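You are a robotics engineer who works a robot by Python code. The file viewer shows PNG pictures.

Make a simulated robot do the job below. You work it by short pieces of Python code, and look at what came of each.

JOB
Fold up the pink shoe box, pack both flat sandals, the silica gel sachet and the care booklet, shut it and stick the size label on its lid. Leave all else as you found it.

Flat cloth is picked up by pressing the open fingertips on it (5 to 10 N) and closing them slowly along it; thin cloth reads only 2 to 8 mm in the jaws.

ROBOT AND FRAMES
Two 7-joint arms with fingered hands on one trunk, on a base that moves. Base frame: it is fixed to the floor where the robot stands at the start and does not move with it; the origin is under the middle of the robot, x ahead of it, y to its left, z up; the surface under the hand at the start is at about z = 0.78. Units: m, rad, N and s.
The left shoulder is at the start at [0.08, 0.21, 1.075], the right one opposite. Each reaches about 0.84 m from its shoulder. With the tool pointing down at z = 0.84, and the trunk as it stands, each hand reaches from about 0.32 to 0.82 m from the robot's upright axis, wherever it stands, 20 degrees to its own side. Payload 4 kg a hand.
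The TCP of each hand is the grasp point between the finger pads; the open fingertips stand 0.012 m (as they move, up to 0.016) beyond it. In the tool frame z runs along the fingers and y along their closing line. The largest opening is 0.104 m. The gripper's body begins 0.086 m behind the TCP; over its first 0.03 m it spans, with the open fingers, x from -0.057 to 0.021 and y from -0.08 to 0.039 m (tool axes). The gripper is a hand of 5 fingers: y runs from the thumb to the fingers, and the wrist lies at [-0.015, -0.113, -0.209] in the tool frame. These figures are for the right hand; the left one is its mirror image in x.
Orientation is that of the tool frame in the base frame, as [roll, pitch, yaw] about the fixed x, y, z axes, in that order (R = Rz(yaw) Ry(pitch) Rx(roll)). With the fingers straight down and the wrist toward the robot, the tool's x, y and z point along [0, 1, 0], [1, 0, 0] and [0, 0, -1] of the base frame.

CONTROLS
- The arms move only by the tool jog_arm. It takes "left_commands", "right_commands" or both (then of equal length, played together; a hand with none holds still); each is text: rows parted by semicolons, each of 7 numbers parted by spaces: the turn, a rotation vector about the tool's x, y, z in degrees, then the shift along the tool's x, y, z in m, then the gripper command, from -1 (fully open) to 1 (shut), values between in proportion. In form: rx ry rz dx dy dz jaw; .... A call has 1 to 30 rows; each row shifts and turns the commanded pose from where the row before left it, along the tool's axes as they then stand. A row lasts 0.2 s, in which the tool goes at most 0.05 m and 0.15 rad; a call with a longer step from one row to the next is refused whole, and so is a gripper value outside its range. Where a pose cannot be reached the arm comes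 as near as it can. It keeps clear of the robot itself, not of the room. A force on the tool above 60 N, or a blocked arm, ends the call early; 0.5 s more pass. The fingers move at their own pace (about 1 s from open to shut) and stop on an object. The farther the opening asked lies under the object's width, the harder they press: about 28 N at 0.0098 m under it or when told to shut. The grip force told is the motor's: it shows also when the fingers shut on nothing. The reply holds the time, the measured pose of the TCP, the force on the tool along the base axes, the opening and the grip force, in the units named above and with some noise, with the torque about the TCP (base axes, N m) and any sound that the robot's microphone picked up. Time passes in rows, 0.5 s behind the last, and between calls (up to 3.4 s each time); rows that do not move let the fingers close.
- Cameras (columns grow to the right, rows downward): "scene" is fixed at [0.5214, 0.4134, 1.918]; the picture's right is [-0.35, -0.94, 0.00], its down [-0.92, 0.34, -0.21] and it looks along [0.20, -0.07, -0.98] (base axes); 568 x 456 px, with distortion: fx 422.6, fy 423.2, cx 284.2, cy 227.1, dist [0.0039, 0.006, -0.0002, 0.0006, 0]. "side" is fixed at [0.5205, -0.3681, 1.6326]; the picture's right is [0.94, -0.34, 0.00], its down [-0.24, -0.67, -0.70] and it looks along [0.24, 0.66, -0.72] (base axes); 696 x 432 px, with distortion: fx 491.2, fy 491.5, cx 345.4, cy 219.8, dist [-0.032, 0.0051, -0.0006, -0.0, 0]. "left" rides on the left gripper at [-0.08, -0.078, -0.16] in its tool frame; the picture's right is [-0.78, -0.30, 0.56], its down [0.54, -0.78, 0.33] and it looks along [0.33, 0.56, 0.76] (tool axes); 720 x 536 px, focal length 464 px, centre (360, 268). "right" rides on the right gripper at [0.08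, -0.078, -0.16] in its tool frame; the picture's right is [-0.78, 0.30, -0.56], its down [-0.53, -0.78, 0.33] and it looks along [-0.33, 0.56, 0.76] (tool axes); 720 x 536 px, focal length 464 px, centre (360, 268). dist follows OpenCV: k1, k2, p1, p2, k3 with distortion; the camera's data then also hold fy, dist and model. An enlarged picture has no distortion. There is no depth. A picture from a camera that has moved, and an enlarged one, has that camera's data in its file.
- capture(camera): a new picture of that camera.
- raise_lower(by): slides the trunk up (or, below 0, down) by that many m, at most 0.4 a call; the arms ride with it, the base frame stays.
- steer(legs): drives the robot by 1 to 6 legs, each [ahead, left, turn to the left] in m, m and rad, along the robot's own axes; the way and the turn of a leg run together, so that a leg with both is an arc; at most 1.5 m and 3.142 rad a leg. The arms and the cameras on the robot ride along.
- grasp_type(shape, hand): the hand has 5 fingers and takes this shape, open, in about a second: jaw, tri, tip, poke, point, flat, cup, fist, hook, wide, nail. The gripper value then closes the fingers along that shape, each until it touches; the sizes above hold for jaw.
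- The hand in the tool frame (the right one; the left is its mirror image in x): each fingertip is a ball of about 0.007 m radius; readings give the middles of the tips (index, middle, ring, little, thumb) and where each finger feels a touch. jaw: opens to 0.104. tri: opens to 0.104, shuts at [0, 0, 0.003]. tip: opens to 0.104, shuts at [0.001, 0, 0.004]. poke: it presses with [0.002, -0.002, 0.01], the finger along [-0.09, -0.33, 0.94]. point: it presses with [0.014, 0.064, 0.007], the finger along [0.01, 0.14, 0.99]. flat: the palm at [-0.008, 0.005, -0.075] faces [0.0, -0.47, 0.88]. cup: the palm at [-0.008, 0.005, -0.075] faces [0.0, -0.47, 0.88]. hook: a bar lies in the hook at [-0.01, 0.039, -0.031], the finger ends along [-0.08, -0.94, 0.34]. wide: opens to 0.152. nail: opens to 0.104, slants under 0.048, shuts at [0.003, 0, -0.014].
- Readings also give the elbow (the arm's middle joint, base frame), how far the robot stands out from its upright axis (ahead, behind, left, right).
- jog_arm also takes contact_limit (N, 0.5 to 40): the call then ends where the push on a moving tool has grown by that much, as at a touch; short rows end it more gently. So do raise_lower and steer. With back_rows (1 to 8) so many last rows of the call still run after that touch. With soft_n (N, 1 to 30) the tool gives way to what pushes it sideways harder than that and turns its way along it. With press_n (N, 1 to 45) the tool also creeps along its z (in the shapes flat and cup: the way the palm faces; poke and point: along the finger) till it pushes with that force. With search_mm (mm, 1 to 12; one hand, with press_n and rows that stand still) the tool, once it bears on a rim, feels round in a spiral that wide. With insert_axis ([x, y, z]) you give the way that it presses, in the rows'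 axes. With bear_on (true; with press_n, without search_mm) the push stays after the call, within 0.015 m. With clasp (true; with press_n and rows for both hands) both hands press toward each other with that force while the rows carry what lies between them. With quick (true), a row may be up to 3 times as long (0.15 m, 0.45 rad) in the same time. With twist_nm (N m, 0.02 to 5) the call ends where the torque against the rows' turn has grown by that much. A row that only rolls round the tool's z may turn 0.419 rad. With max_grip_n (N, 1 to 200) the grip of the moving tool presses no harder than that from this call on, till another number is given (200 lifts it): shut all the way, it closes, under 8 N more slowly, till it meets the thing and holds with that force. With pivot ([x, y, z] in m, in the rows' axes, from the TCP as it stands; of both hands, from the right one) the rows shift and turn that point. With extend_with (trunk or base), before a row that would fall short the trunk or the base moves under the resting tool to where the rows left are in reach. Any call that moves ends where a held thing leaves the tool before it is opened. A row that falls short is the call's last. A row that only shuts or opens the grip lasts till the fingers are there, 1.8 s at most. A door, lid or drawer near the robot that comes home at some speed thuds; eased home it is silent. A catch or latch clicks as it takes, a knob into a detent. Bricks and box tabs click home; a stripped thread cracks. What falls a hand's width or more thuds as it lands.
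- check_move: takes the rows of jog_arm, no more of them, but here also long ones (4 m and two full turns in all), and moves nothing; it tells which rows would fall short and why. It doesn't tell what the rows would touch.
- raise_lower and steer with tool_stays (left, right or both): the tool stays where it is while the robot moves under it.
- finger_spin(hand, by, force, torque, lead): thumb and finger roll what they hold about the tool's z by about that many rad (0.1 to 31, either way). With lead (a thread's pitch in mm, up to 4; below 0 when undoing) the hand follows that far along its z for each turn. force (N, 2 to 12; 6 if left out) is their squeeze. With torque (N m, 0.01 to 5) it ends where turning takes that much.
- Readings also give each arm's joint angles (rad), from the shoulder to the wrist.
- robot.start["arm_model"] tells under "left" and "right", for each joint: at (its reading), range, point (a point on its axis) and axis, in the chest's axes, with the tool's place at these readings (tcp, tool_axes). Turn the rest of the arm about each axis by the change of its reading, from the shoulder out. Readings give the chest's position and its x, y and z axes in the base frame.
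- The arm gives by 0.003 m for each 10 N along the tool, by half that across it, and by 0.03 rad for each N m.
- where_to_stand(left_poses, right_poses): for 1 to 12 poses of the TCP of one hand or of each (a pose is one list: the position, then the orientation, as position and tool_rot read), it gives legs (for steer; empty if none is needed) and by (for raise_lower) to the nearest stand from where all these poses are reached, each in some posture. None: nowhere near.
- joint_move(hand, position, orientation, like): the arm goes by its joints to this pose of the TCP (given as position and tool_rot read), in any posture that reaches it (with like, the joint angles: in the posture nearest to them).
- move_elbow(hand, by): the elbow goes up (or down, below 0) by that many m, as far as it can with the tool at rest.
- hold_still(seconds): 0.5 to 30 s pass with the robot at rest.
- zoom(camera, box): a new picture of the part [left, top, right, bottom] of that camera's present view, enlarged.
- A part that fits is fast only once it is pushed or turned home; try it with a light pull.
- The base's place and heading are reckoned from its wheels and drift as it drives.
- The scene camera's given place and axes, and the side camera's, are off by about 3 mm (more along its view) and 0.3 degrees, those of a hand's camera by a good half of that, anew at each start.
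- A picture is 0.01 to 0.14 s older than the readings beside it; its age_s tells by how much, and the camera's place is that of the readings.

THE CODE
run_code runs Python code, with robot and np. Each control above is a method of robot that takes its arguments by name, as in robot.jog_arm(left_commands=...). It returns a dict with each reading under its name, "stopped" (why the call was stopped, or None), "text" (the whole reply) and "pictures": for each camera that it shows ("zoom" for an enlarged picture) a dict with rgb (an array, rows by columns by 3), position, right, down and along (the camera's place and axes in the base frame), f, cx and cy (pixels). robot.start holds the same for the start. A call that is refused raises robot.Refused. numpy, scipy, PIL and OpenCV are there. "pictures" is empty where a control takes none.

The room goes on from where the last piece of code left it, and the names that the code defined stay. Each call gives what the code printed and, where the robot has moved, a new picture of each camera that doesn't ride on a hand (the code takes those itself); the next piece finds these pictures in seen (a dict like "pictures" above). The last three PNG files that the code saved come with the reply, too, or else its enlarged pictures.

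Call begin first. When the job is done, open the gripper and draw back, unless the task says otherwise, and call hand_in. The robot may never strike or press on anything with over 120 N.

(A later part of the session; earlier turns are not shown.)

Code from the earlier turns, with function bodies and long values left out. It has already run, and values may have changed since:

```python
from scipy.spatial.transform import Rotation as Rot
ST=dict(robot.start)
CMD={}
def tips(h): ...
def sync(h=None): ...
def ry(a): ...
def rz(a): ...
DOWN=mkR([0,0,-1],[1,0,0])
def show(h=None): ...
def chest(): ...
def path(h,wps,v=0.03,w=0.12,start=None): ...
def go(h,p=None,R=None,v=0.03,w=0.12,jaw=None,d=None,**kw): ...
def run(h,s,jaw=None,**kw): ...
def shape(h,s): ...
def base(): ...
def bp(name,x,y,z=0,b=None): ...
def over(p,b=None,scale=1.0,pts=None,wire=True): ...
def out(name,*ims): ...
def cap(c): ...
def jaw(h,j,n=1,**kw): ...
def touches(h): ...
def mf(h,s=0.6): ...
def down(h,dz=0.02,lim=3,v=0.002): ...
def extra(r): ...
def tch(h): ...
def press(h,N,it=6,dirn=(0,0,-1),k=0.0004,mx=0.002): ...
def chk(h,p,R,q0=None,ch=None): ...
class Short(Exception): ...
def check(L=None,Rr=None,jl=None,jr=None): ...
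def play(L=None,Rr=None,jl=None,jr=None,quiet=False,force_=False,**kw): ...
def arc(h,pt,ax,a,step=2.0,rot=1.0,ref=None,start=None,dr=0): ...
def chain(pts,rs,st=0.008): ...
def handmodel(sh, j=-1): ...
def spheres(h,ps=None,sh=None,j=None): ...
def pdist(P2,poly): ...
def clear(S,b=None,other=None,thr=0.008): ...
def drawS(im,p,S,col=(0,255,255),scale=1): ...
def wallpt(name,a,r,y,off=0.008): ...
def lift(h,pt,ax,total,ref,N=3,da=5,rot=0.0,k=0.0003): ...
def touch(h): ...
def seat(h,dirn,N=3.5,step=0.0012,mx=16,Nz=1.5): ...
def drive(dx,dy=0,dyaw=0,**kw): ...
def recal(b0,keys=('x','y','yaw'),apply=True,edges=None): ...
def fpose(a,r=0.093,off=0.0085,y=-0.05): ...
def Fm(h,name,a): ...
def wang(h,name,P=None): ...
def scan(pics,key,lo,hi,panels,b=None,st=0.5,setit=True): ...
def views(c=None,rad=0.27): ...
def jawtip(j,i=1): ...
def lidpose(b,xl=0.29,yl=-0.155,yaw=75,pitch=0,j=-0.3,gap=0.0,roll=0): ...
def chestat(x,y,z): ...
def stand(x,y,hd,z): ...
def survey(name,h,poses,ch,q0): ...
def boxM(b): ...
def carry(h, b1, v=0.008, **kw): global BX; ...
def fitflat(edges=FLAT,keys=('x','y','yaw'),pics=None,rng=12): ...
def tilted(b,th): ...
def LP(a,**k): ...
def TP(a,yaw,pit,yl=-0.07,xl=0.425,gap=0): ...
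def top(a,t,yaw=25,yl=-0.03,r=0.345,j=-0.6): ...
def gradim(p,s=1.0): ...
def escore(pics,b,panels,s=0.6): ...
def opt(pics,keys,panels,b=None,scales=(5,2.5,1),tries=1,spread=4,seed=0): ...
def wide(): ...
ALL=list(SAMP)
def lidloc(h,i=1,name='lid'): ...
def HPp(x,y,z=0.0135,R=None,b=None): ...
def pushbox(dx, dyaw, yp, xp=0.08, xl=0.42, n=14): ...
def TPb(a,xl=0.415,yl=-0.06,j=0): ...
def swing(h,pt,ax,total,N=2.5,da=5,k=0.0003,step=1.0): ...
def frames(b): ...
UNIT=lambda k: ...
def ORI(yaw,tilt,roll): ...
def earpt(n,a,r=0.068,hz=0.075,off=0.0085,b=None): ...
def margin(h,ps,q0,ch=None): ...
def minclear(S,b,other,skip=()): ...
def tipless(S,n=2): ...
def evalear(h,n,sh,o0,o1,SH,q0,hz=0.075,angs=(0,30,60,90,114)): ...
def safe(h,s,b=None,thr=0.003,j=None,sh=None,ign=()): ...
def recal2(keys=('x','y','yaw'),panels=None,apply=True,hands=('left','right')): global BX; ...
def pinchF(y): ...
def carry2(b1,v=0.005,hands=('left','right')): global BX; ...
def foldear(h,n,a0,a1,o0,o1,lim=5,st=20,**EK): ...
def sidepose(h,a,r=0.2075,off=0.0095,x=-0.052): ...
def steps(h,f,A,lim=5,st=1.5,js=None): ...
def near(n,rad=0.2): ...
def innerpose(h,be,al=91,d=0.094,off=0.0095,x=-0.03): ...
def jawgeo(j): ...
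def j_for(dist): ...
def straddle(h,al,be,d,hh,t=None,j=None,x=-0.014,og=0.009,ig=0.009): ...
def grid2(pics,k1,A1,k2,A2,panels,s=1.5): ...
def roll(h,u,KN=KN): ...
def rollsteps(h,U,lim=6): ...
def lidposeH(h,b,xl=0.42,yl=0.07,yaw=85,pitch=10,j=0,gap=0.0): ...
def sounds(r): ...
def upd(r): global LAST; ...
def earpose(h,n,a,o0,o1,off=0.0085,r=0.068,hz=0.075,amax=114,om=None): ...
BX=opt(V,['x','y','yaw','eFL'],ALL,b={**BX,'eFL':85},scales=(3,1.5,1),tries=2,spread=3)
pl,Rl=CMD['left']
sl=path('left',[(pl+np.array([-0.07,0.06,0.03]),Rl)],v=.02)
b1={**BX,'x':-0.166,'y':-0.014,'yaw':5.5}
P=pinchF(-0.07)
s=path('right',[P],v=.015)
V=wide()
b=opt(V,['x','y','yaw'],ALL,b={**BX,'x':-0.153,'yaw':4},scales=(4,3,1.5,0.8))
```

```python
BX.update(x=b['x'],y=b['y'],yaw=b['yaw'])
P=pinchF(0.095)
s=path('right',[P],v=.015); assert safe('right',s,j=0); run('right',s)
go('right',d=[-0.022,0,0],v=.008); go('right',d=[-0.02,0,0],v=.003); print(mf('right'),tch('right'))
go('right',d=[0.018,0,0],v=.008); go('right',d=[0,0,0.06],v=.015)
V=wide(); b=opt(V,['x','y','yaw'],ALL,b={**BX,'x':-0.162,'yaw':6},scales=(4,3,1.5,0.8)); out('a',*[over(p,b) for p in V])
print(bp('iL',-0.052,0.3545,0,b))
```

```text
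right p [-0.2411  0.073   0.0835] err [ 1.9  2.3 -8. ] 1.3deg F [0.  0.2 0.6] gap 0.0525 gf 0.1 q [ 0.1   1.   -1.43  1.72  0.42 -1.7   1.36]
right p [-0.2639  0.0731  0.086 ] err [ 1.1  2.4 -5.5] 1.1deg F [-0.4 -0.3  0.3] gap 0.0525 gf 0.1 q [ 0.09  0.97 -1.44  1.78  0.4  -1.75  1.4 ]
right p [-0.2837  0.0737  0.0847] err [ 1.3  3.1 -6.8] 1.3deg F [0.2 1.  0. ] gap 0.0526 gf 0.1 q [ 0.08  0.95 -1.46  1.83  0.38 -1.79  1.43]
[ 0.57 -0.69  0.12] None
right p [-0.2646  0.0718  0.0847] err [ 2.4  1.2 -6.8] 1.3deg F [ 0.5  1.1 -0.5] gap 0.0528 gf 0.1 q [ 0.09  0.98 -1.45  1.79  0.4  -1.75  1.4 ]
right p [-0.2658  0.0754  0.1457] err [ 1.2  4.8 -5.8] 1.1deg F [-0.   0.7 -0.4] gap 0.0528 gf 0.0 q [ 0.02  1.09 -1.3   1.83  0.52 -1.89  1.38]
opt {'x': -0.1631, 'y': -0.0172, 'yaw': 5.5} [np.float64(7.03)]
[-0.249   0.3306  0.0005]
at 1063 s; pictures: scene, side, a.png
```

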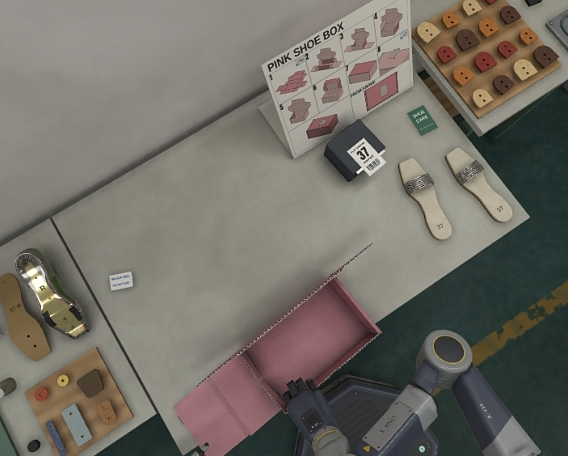

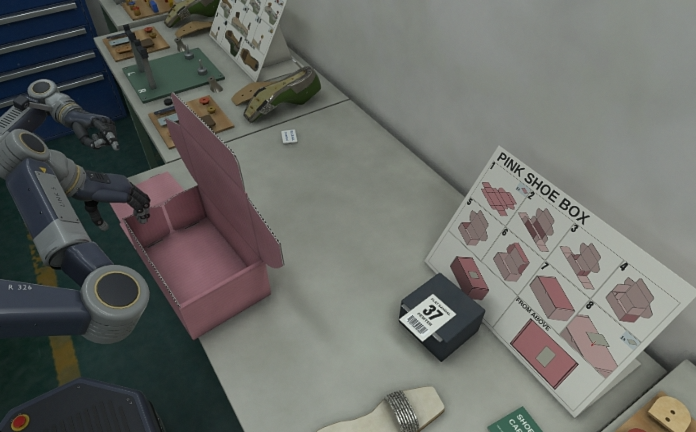

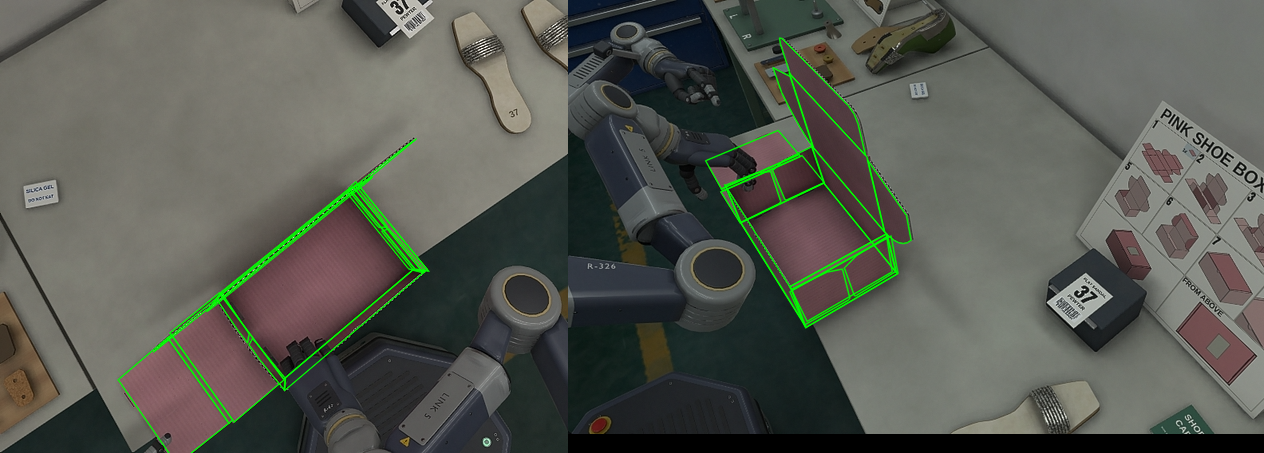

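```python
BX.update(x=b['x'],y=b['y'],yaw=b['yaw'])
def holdR2(x=0.0,y=0.0,z=0.0135,lean=0): return (bp('floor',x,y,z),rz(BX['yaw'])@ry(lean)@rz(90)@DOWN)
LPs=[sidepose('left',0,r=.24,off=.014)]+[sidepose('left',a) for a in (0,42,72,98)]+[innerpose('left',b_) for b_ in (13,70)]+[roll('left',u)[0] for u in (0,3,5,8,10)]
RPs=[holdR2(0.0,0.0,0.15),holdR2(0.01,0.0),holdR2(0.01,0,lean=6),holdR2(0.0,-0.05)]
qL=LAST.get('left_joints') if isinstance(LAST,dict) else None
print([k for k in ST.keys()][:60])
```

```text
['stopped', 'text', 'clock', 'left_position', 'left_tool_rot', 'left_wrist_force', 'left_moment', 'left_finger_gap', 'left_grasp_force', 'left_shape', 'left_fingertips', 'left_joint angles', 'left_elbow', 'right_position', 'right_tool_rot', 'right_wrist_force', 'right_moment', 'right_finger_gap', 'right_grasp_force', 'right_shape', 'right_fingertips', 'right_joint angles', 'right_elbow', 'trunk travel left (down, up)', 'robot x, y, heading', 'stands out', 'chest position', 'chest axes', 'pictures', 'arm_model', "right joints allow a turn about the tool's z of", "left joints allow a turn about the tool's z of", 'left_mean force', 'right_mean force', 'stopped in row 14 (left hand)', 'right_touch', 'stopped in row 15 (right hand)', 'left_touch', 'stopped in row 13 (left hand)', 'stopped in row 12 (right hand)', 'stopped in row 9 (left hand)', 'stopped in row 7 (right hand)', 'right hand out of reach, approached as far as the arm can', 'stopped in row 6 (right hand)', 'heard']
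at 1063 s; pictures: none, as the robot has not moved
```

```python
def seqmargin(h,PS,ch,q0=None):
    q=np.array(ST[h+'_joint angles'] if q0 is None else q0,float); ms=[]
    for ps in PS:
        m,q=margin(h,ps,q,ch); ms.append(m)
    return np.round(ms,2)
for bx in (-0.72,-0.67):
  for by in (0.0,0.06,0.12):
    for z in (0.30,0.36,0.42):
        ch=stand(bx,by,0.05,z); a=seqmargin('left',LPs,ch); c=seqmargin('right',RPs,ch)
        print(bx,by,z,'L',a.min(),int(a.argmin()),'R',c.min(),int(c.argmin()))
```

```text
-0.72 0.0 0.3 L 0.14 0 R 0.45 0
-0.72 0.0 0.36 L 0.12 7 R 0.55 0
-0.72 0.0 0.42 L -1.0 0 R 0.38 2
-0.72 0.06 0.3 L 0.26 0 R 0.4 0
-0.72 0.06 0.36 L 0.26 7 R 0.5 0
-0.72 0.06 0.42 L 0.2 7 R 0.45 2
-0.72 0.12 0.3 L 0.36 0 R 0.35 0
-0.72 0.12 0.36 L 0.37 0 R 0.44 0
-0.72 0.12 0.42 L 0.33 7 R 0.45 2
-0.67 0.0 0.3 L 0.14 0 R 0.49 0
-0.67 0.0 0.36 L 0.15 0 R 0.59 0
-0.67 0.0 0.42 L 0.11 7 R 0.69 0
-0.67 0.06 0.3 L 0.23 0 R 0.44 0
-0.67 0.06 0.36 L 0.24 0 R 0.54 0
-0.67 0.06 0.42 L 0.24 7 R 0.63 0
-0.67 0.12 0.3 L 0.31 0 R 0.39 0
-0.67 0.12 0.36 L 0.32 0 R 0.48 0
-0.67 0.12 0.42 L 0.35 0 R 0.57 0
at 1063 s; pictures: none, as the robot has not moved
```

```python
go('right',d=[0,-0.04,0.04],v=.02)
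drive(-0.02,0.09,0)
r=upd(robot.raise_lower(by=-0.02)); sync(); show()
recal2()
print(BX, base(), chest()[0])
```

```text
right p [-0.2652  0.0374  0.1848] err [ 1.8  6.8 -6.7] 1.2deg F [ 0.4  0.5 -0.3] gap 0.0528 gf 0.0 q [ 0.16  1.23 -1.3   1.94  0.71 -1.92  1.4 ]
base [-0.6855  0.1082 -0.016 ] None
left p [-0.2703  0.4112  0.1121] err [0. 0. 0.] 0.0deg F [0.3 0.5 0.6] gap 0.0959 gf 0.1 q [ 1.31  0.58 -0.73  1.27  1.76 -1.79 -0.82]
right p [-0.286   0.1243  0.1659] err [0. 0. 0.] 0.0deg F [ 0.7 -0.1 -0.7] gap 0.0528 gf 0.1 q [ 0.16  1.23 -1.31  1.95  0.7  -1.92  1.41]
opt {'x': -0.1629, 'y': -0.0172, 'yaw': 5.5} [np.float64(7.15)]
opt {'x': -0.1589, 'y': -0.0183, 'yaw': 5.1} [np.float64(4.12)]
corr [ 0.0041 -0.0022  0.    ] -0.4059065155432844
{'x': -0.16290954970691376, 'y': -0.017233853581079428, 'yaw': 5.497764657751756, 'z': 0.001, 'roll': 0, 'pitch': 0, 'F': 91.5, 'B': 92, 'eFL': 87.06801176242305, 'eFR': 90, 'eBL': 87, 'eBR': 90, 'lid': -0.5, 'fL': 0, 'fR': 0, 'tuck': 0, 'sL': 0, 'sR': 90, 'iL': 0, 'iR': 180, 'off': 0.0005} (np.float64(-0.6904393056026444), np.float64(0.10548308631176054), np.float64(-0.008947121403347533)) [-0.6905  0.1084  0.3787]
at 1066 s; pictures: scene, side, a.png
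```

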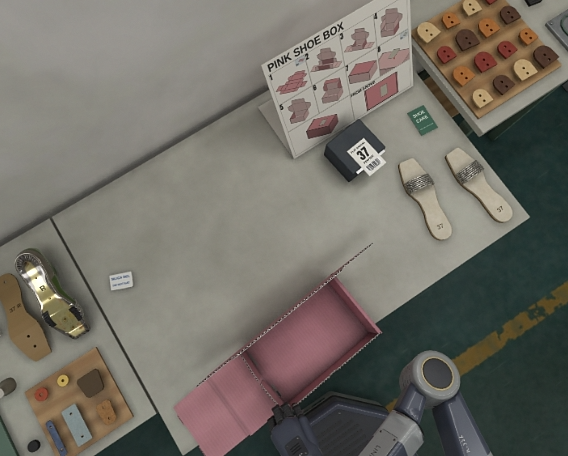

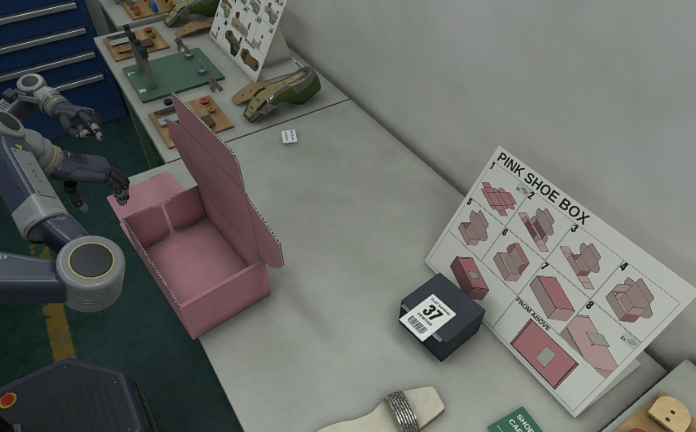

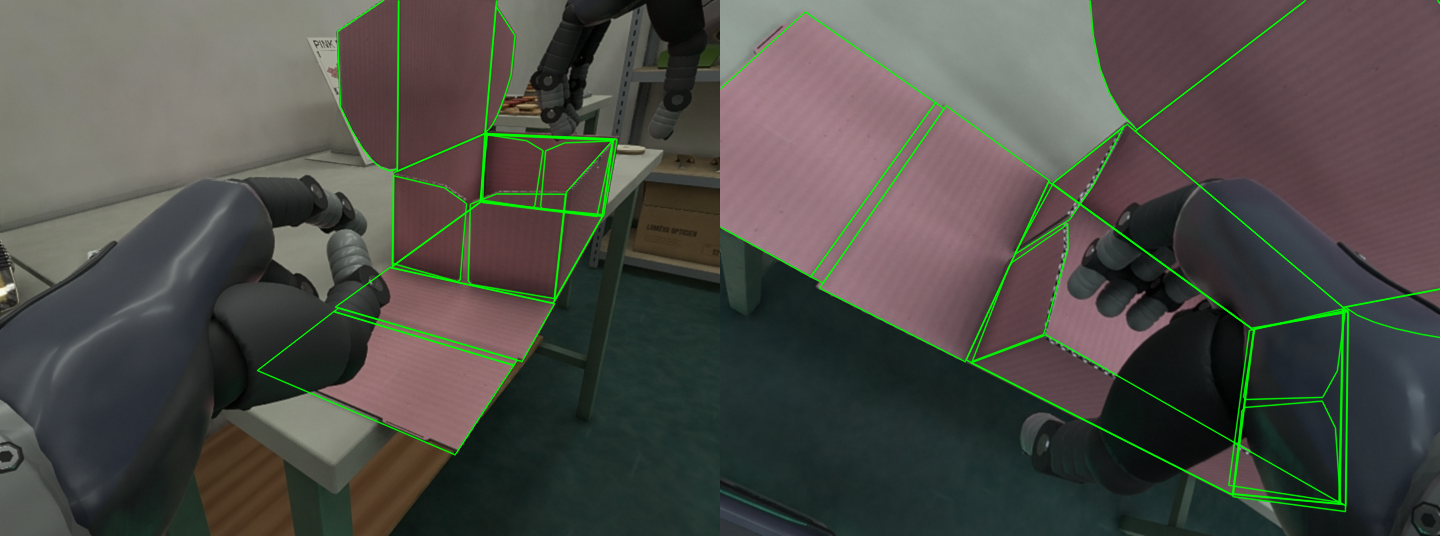

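```python
M=handmodel('jaw',-0.3); print({k:(np.round(v[:,:3].mean(0),3).tolist(),round(float(v[:,3].max()),3),len(v)) for k,v in M.items()})
for x,l in ((0,0),(0.01,0),(0.01,4),(0.01,8)):
    print(x,l,clear(spheres('right',holdR2(x,0.0,lean=l),'jaw',-0.3),BX,thr=0.03))
for y in (0.0,-0.04):
    SO=spheres('right',holdR2(0.01,y,lean=5),'jaw',-0.3)
    for nm,ps,sh,j,bb in [('s98',sidepose('left',98),'nail',0.2,dict(sL=98)),('i70',innerpose('left',70),'nail',0.2,dict(sL=91,iL=70))]+[('r%d'%u,roll('left',u)[0],'jaw',roll('left',u)[1],dict(sL=roll('left',u)[2],iL=roll('left',u)[3])) for u in (4,5,6,7,8)]:
        c=clear(spheres('left',ps,sh,j),{**BX,**bb},SO,thr=0.005); c2=clear(SO,{**BX,**bb},thr=0.01)
        print(y,nm,{k:v for k,v in c.items() if 'other' in k},{k:v for k,v in c2.items() if k.endswith('iL')})
```

```text
{'palm': ([-0.016, -0.015, -0.107], 0.021, 33), 'wrist': ([-0.015, -0.112, -0.21], 0.05, 8), 'cam': ([0.054, -0.092, -0.186], 0.024, 6), 'index': ([0.009, 0.04, -0.04], 0.011, 13), 'middle': ([-0.01, 0.047, -0.038], 0.011, 14), 'ring': ([-0.028, 0.041, -0.042], 0.011, 13), 'little': ([-0.045, 0.034, -0.051], 0.011, 10), 'thumb': ([0.002, -0.038, -0.049], 0.017, 15)}
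0 0 {'palm/B': 30, 'palm/lid': 30, 'wrist/lid': 18, 'wrist/tuck': 20, 'wrist/fR': 16, 'index/floor': 2, 'index/table': 3, 'middle/floor': 1, 'middle/table': 3, 'ring/floor': 5, 'ring/table': 7, 'little/floor': 22, 'little/B': 29, 'little/lid': 30, 'little/table': 23, 'thumb/floor': 3, 'thumb/table': 4}
0.01 0 {'palm/B': 20, 'palm/lid': 20, 'wrist/lid': 8, 'wrist/tuck': 11, 'wrist/fR': 6, 'index/floor': 2, 'index/table': 3, 'middle/floor': 1, 'middle/table': 3, 'ring/floor': 5, 'ring/table': 7, 'little/floor': 22, 'little/B': 19, 'little/lid': 20, 'little/table': 23, 'thumb/floor': 3, 'thumb/table': 4}
0.01 4 {'palm/B': 13, 'palm/lid': 13, 'wrist/lid': -9, 'wrist/tuck': -5, 'wrist/fR': -12, 'index/floor': 2, 'index/table': 4, 'middle/floor': 1, 'middle/table': 2, 'ring/floor': 3, 'ring/table': 5, 'little/floor': 19, 'little/B': 13, 'little/lid': 17, 'little/table': 20, 'thumb/floor': 3, 'thumb/table': 4}
0.01 8 {'palm/B': 7, 'palm/lid': 4, 'wrist/lid': -25, 'wrist/tuck': -18, 'wrist/fR': -31, 'index/floor': 3, 'index/table': 4, 'middle/floor': 0, 'middle/table': 1, 'ring/floor': 1, 'ring/B': 25, 'ring/lid': 28, 'ring/table': 3, 'little/floor': 16, 'little/B': 7, 'little/lid': 14, 'little/table': 17, 'thumb/floor': 3, 'thumb/table': 4}
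0.0 s98 {} {}
0.0 i70 {} {}
0.0 r4 {} {}
0.0 r5 {} {'palm/iL': 1, 'index/iL': -6, 'middle/iL': -4, 'ring/iL': 1, 'little/iL': 4}
0.0 r6 {} {'index/iL': -7, 'middle/iL': -7, 'ring/iL': -6, 'little/iL': 0}
0.0 r7 {} {'index/iL': 5, 'middle/iL': -5, 'ring/iL': 1, 'little/iL': 10}
0.0 r8 {} {}
-0.04 s98 {} {}
-0.04 i70 {} {}
-0.04 r4 {} {}
-0.04 r5 {} {}
-0.04 r6 {} {}
-0.04 r7 {} {}
-0.04 r8 {} {}
at 1066 s; pictures: none, as the robot has not moved
```

```python
jaw('right',-0.3,2)
H0=holdR2(0.004,-0.04,0.019); Hup=holdR2(-0.01,-0.04,0.16)
p,R=CMD['right']
s=path('right',[(np.array([-0.27,-0.02,0.17]),rz(45)@DOWN),Hup,holdR2(0.0,-0.04,0.10),H0],v=.02)
assert safe('right',s); r=run('right',s)
go('right',holdR2(0.004,-0.04,0.0135)[0],v=.002); press('right',15); print(mf('right'),tch('right'))
V=wide(); b=opt(V,['x','y','yaw','B','lid'],ALL,scales=(2,1,0.6)); out('a',*[over(p,b) for p in V])
```

```text
right p [-0.1565 -0.0554  0.0183] err [-1.4  1.2 -1.2] 0.2deg F [ 0.5 -0.  -0.4] gap 0.0665 gf 0.0 q [ 0.63  1.08 -1.28  1.    1.64 -1.41 -1.43]
right p [-0.1556 -0.0573  0.0145] err [-0.5 -0.6  0.5] 0.2deg F [ 0.1 -0.4  2.8] gap 0.0671 gf 0.0 q [ 0.63  1.08 -1.28  1.    1.64 -1.41 -1.44]
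right press 15.7 [-0.1647 -0.0146  0.0108] right_touch: [[0.009, 0.0433, 0.0111], [-0.0086, 0.0402, 0.0116], -, -, [0.0043, -0.046, 0.011]]
[-2.07 -1.46 15.63] right_touch: [-, [-0.0083, 0.0411, 0.012], -, -, [0.0042, -0.0457, 0.0116]]
opt {'x': -0.1604, 'y': -0.018, 'yaw': 5.7, 'B': 94.3, 'lid': -3.1} [np.float64(6.85)]
at 1079 s; pictures: scene, side, a.png
```

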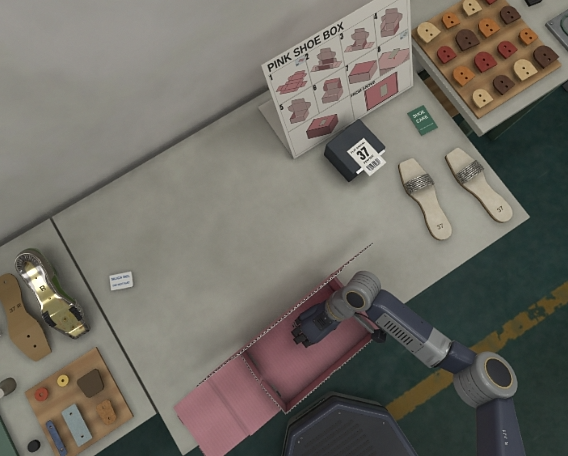

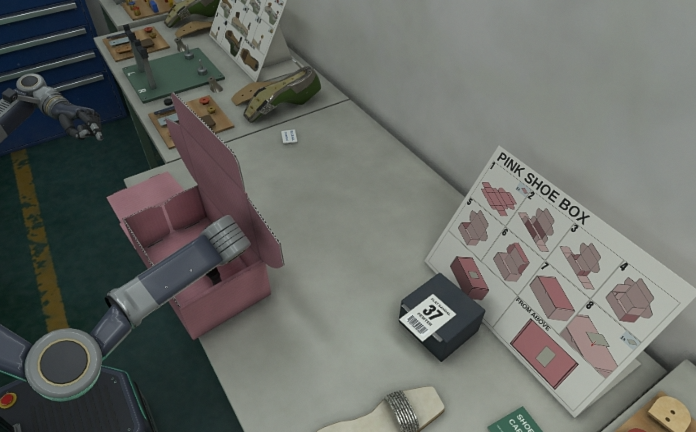

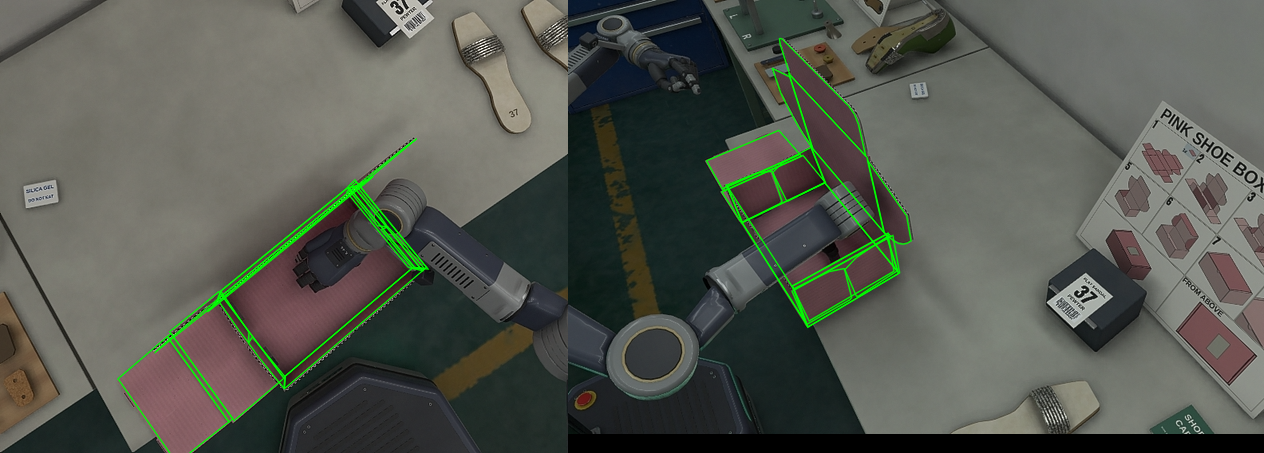

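```python
BX.update(x=-0.1622,y=-0.0175,yaw=5.6)
ax=rz(BX['yaw'])@np.array([0,1,0]); piv=CMD['right'][0].copy(); piv[2]=0.009; piv[0]+=0.004
def leanR(da):
    p,R=CMD['right']; s=[]
    for a in np.linspace(0,da,int(abs(da))+2)[1:]:
        Q=Rot.from_rotvec(ax*np.radians(a)).as_matrix(); s.append((piv+Q@(p-piv),Q@R))
    run('right',s,quiet=True)
for da in (4,2,2):
    leanR(da); V=wide(); b=opt(V,['lid','fR'],['lid','fL','fR','tuck'],scales=(3,1.5,0.7)); print(mf('right'),tch('right'))
out('a',*[over(p,b) for p in V])
```

```text
Traceback (most recent call last):
  File "code112", line 10, in <module>
    leanR(da); V=wide(); b=opt(V,['lid','fR'],['lid','fL','fR','tuck'],scales=(3,1.5,0.7)); print(mf('right'),tch('right'))
                           ~~~^^^^^^^^^^^^^^^^^^^^^^^^^^^^^^^^^^^^^^^^^^^^^^^^^^^^^^^^^^^^
  File "code50", line 33, in opt
    r=minimize(f,x,method='Nelder-Mead',options=dict(initial_simplex=np.vstack([x,x+np.eye(len(keys))*s*0.8]),xatol=0.05,fatol=1e-4,maxfev=120*len(keys))); x=r.x
  File "code50", line 32, in <lambda>
    f=lambda x:-escore(pics,{**b,**dict(zip(keys,x*u))},panels,s)
                ~~~~~~^^^^^^^^^^^^^^^^^^^^^^^^^^^^^^^^^^^^^^^^^^^
  File "code50", line 19, in escore
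    F=frames(b); X=np.vstack([SAMP[k][0]@F[k][:3,:2].T+F[k][:3,3] for k in panels]); D=np.vstack([SAMP[k][1]@F[k][:3,:2].T for k in panels]); tot=0
                              ~~~~^^^
KeyError: 'lid'
at 1080 s; pictures: scene, side, 1773_zoom.png, 1774_zoom.png
```

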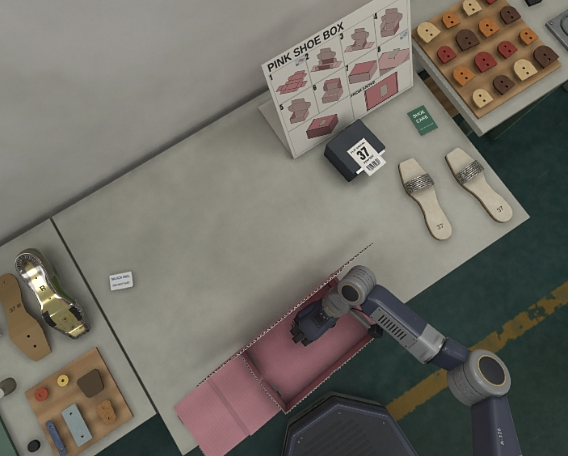

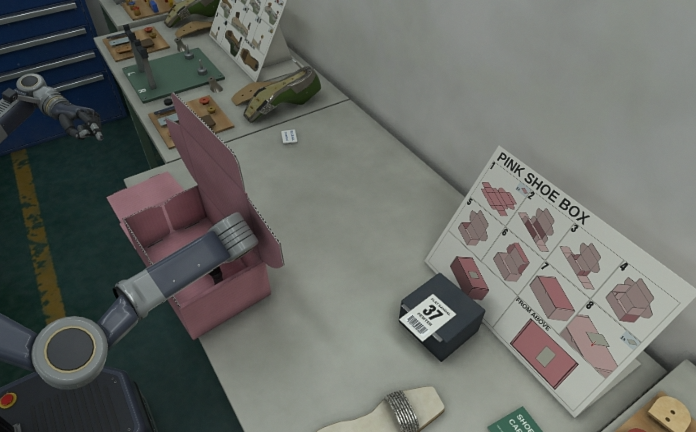

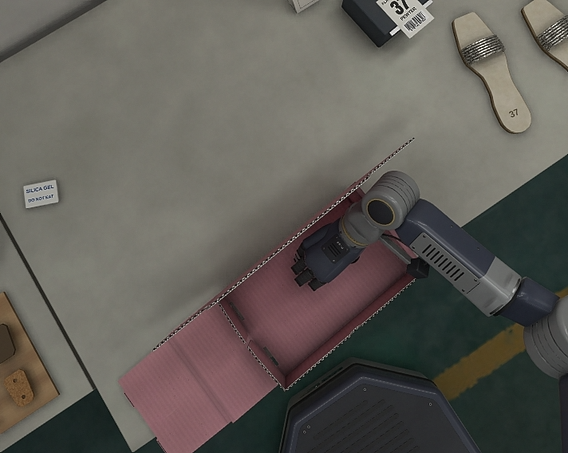

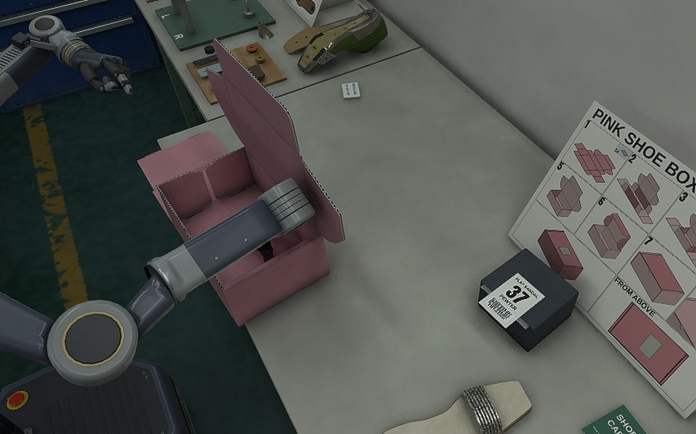

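```python
print(ALL)
for da in (0,2,2):
    if da: leanR(da)
    V=wide(); b=opt(V,['lid','fR'],['fL','fR','tuck'],scales=(3,1.5,0.7)); print(mf('right'),tch('right'))
out('a',*[over(p,b) for p in V])
```

```text
['F', 'tuck', 'eFL', 'eBL', 'fL', 'sL', 'iL', 'eFR', 'eBR', 'fR', 'sR', 'iR', 'floor']
opt {'lid': -0.2, 'fR': 0.7} [np.float64(7.45)]
[ 0.    0.29 12.82] right_touch: [-, [-0.0156, 0.0398, 0.0107], -, -, [-0.0053, -0.044, 0.0106]]
opt {'lid': -0.2, 'fR': 0.7} [np.float64(7.55)]
[ 0.07  0.54 12.92] right_touch: [-, [-0.0155, 0.0397, 0.011], -, -, [-0.0047, -0.0438, 0.0104]]
opt {'lid': -0.5, 'fR': 0.6} [np.float64(7.79)]
[ 0.78  1.39 15.58] right_touch: [-, [-0.0161, 0.04, 0.0117], -, -, [-0.0056, -0.0434, 0.0112]]
at 1084 s; pictures: scene, side, a.png
```

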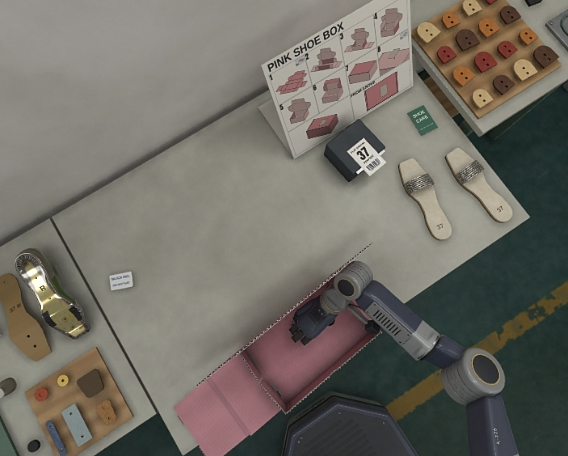

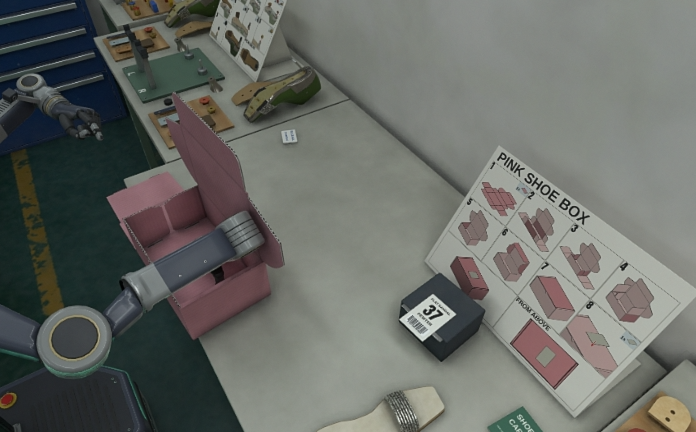

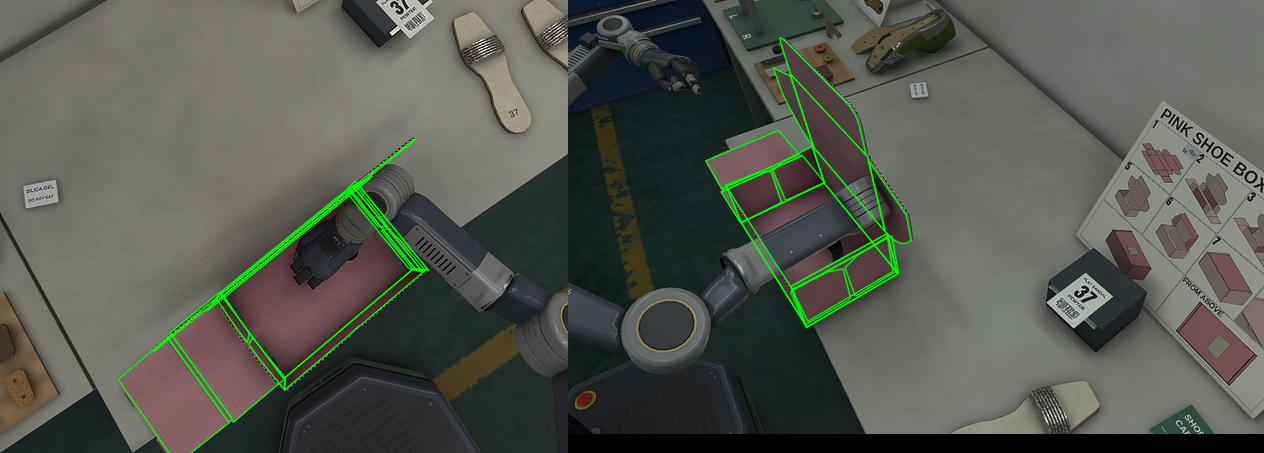

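```python
shape('left','nail'); jaw('left',0.2,3)
pre=sidepose('left',0,r=.24,off=.014); print(pre[0], CMD['left'][0])
s=path('left',[(pre[0]+np.array([-0.01,0.025,0.05]),pre[1]),pre],v=.015)
assert safe('left',s); r=run('left',s)
p=cap('left'); V=near('L',0.27); out('a',over(p,BX,pts=tips('left')),over(V[0],BX,pts=tips('left')))
print(tips('left'), bp('iL',-0.052,0.368,0))
```

```text
[-0.2476  0.3303 -0.0103] [-0.2773  0.4115  0.1121]
left p [-0.2469  0.3305 -0.0105] err [ 0.7  0.2 -0.2] 0.2deg F [-0.1  0.1  0.1] gap 0.0423 gf 0.0 q [ 1.02  0.59 -0.86  1.04  1.64 -1.72 -1.74]
[[-0.2457  0.315   0.0165]
 [-0.241   0.3606  0.0264]
 [-0.2252  0.369   0.0328]
 [-0.2132  0.3746  0.0372]
 [-0.2509  0.3627 -0.0134]] [-0.2499  0.3437  0.0005]
at 1089 s; pictures: scene, side, a.png
```

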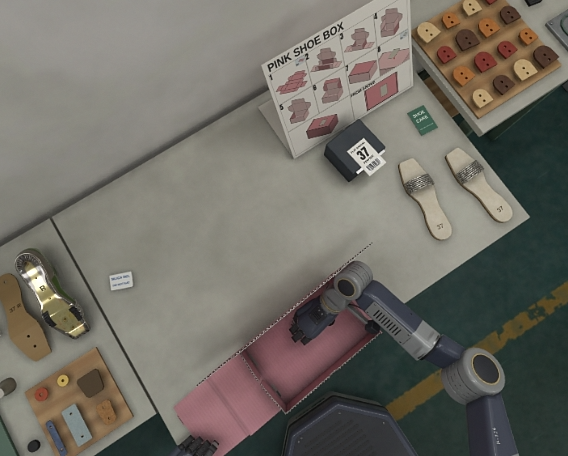

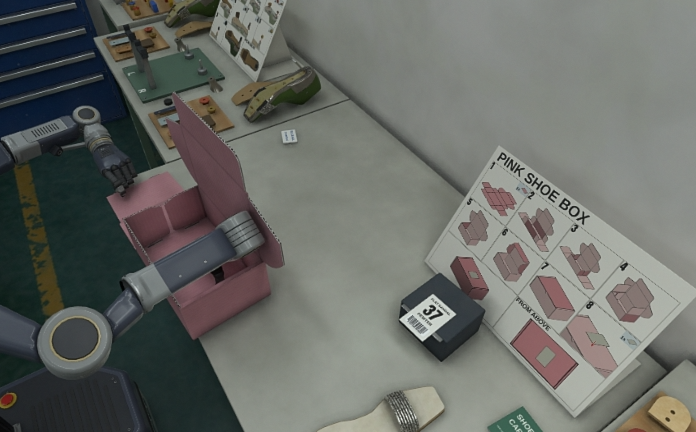

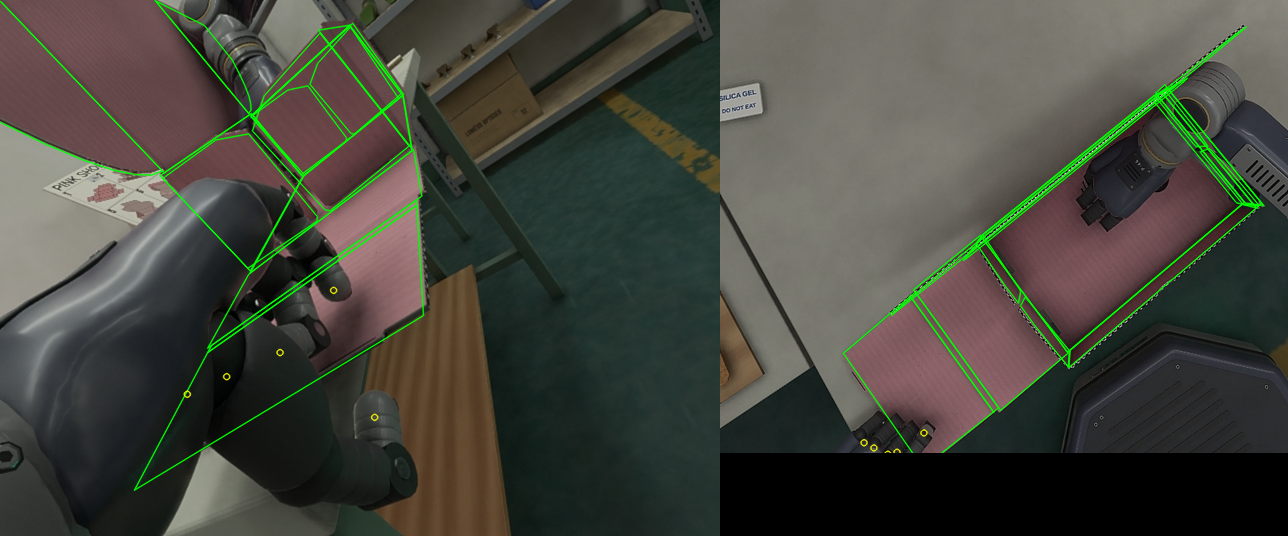

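```python
r=run('left',path('left',[sidepose('left',0,off=.014)],v=.005),contact_limit=5); print(r['stopped'])
ok=steps('left',lambda a:sidepose('left',a),[0,10,25,42]); print(ok)
leanR(2.5); print(mf('right'))
V=wide(); b=opt(V,['lid','fR'],['fL','fR','tuck'],b={**BX,'lid':-4,'sL':42},scales=(3,1.5,0.7)); b=opt(V,['sL','iL'],['sL','iL'],b=b,scales=(3,1.5,0.7))
out('a',*[over(p,b) for p in V]); out('b',over(cap('left'),b,wire=False))
```

```text
left p [-0.2454  0.2986 -0.0107] err [-1.   0.6 -0.4] 0.3deg F [ 0.2 -0.3 -0.5] gap 0.0423 gf 0.0 q [ 0.99  0.54 -0.86  1.1   1.61 -1.67 -1.7 ]
None
10 [-0.49  0.38 -0.34] left_touch: [-, -, -, -, [-0.0013, -0.0233, -0.0199]]
25 [ 0.01  0.05 -0.33] left_touch: [-, -, -, -, [-0.0033, -0.0237, -0.0185]]
42 [-0.42  0.22 -0.64] left_touch: [-, -, -, -, [-0.0034, -0.0222, -0.0168]]
True
[ 2.56  0.51 14.29]
opt {'lid': -4.3, 'fR': -1.0} [np.float64(7.56)]
opt {'sL': 31.0, 'iL': 22.1} [np.float64(7.7)]
at 1102 s; pictures: scene, side, a.png, b.png
```

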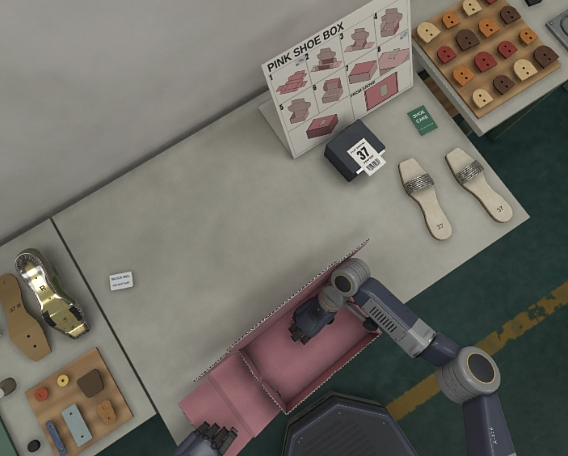

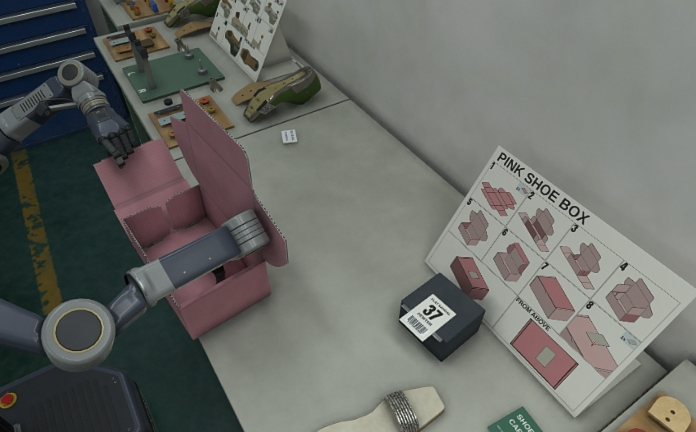

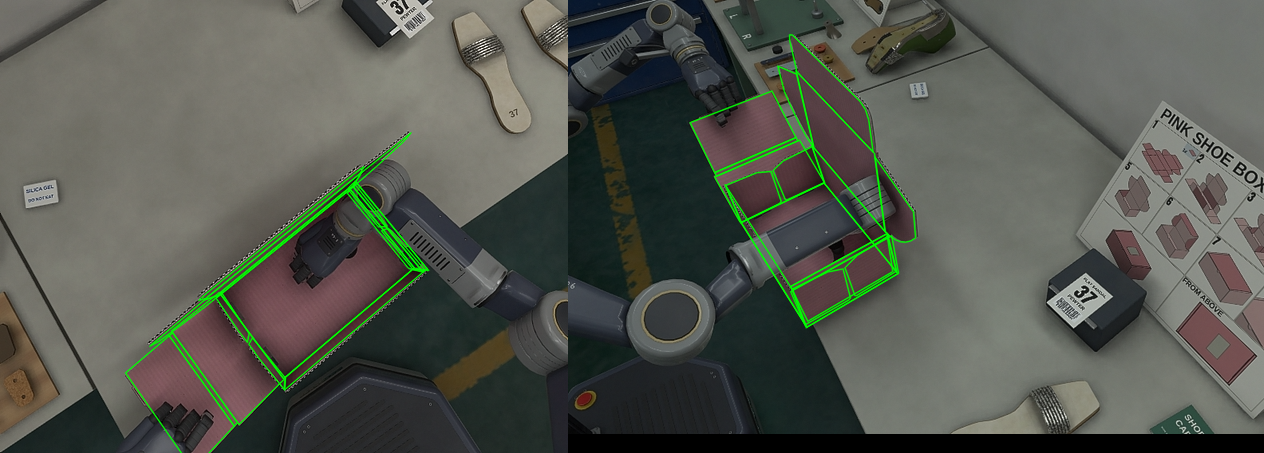

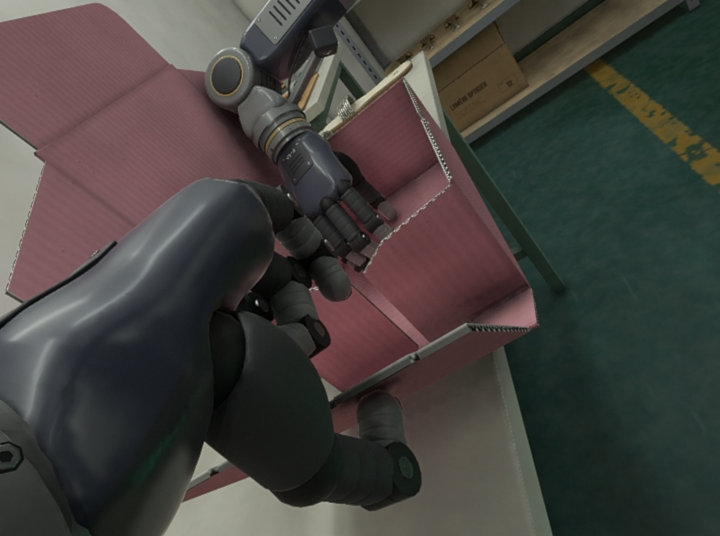

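```python
BX.update(lid=-2.3,B=90)
ok=steps('left',lambda a:sidepose('left',a),[42,60,72,84,92,98]); print(ok)
V=wide(); b=opt(V,['sL','iL'],['sL','iL'],b={**BX,'sL':87,'iL':22},scales=(3,1.5,0.7))
out('a',*[over(p,b) for p in V]); out('b',over(cap('left'),b,wire=False))
```

```text
60 [-0.09  0.35 -0.42] left_touch: [-, -, -, -, [-0.0022, -0.0219, -0.0157]]
72 [-0.13  0.53  0.11] left_touch: [-, -, -, -, [-0.0008, -0.0221, -0.0139]]
84 [0.05 0.29 0.06] left_touch: [-, -, -, -, [-0.0007, -0.0224, -0.0079]]
92 [0.01 0.68 0.41] left_touch: [-, -, -, -, [0.0007, -0.0233, -0.0074]]
98 [0.02 1.13 0.69] left_touch: [-, -, -, -, [0.0022, -0.0229, -0.0066]]
True
opt {'sL': 90.9, 'iL': 15.8} [np.float64(6.41)]
at 1115 s; pictures: scene, side, a.png, b.png
```

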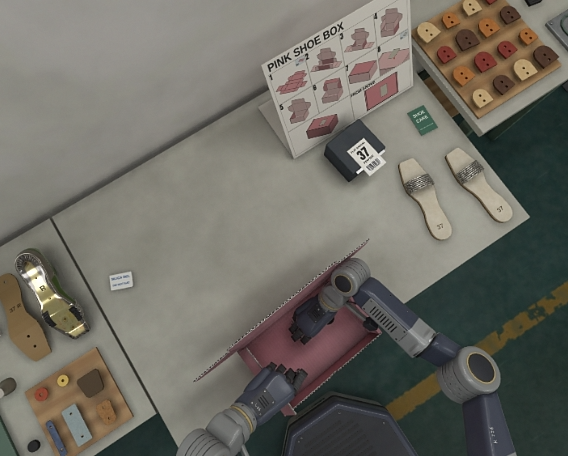

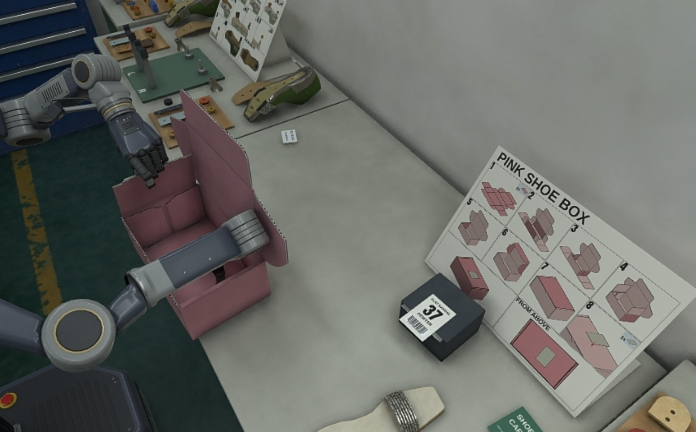

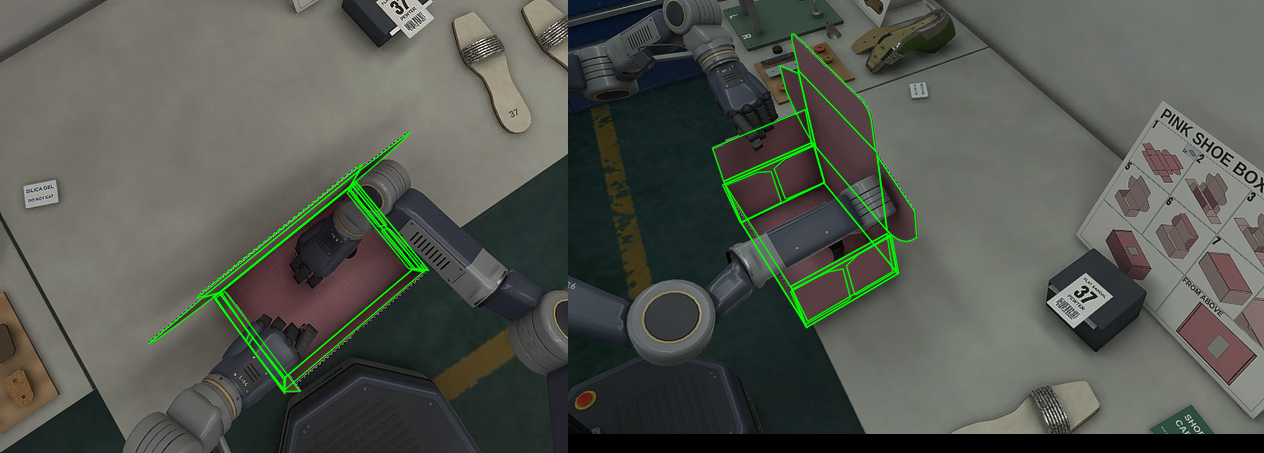

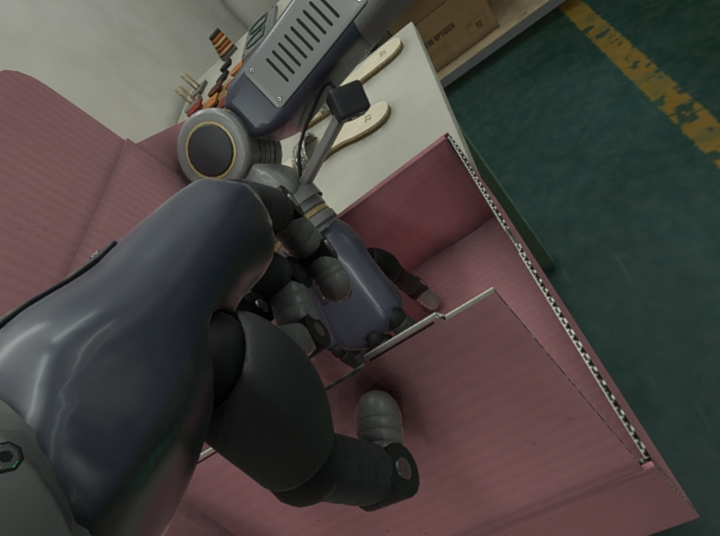

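```python
BX.update(F=90.5)
r=run('left',path('left',[innerpose('left',15)],v=.003),quiet=True,contact_limit=5); print(r['stopped'],mf('left'))
ok=steps('left',lambda a:innerpose('left',a),[15,30,45,58,70]); print(ok)
V=wide(); b=opt(V,['sL','iL'],['sL','iL'],b={**BX,'sL':91,'iL':70},scales=(3,1.5,0.7))
out('a',*[over(p,b) for p in V])
if ok:
    robot.hold_still(seconds=1.5)
    steps('left',lambda a:innerpose('left',a),[70,40,15])
    steps('left',lambda a:sidepose('left',a),[98,84,72,62])
    V=wide(); b=opt(V,['sL','iL'],['sL','iL'],b={**BX,'sL':56,'iL':34},scales=(4,3,1.5,0.7),tries=3)
    out('b',*[over(p,b) for p in V]); out('c',over(cap('left'),b))
```

```text
None [ 0.34  1.11 -0.09]
30 [-0.03  1.51  0.55] left_touch: [-, -, -, -, [0.0017, -0.0231, -0.0064]]
45 [-0.22  1.07  0.54] left_touch: [-, -, -, -, [0.0022, -0.0235, -0.0073]]
58 [-0.13  0.1   1.44] left_touch: [-, -, -, -, [0.0017, -0.0245, -0.0072]]
70 [-0.68  0.43  0.98] left_touch: [-, -, -, -, [0.0035, -0.0323, -0.0071]]
True
opt {'sL': 91.7, 'iL': 69.9} [np.float64(7.1)]
40 [ 0.17  0.01 -0.33] left_touch: [-, -, -, -, [0.0021, -0.0235, -0.0071]]
15 [-0.   -0.02 -0.08] None
84 [-0.03 -0.   -0.32] None
72 [-0.28 -0.06  0.23] None
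62 [-0.1  -0.12 -0.49] None
opt {'sL': 53.6, 'iL': 40.2} [np.float64(8.14), np.float64(8.14), np.float64(5.94)]
at 1150 s; pictures: scene, side, a.png, b.png, c.png
```

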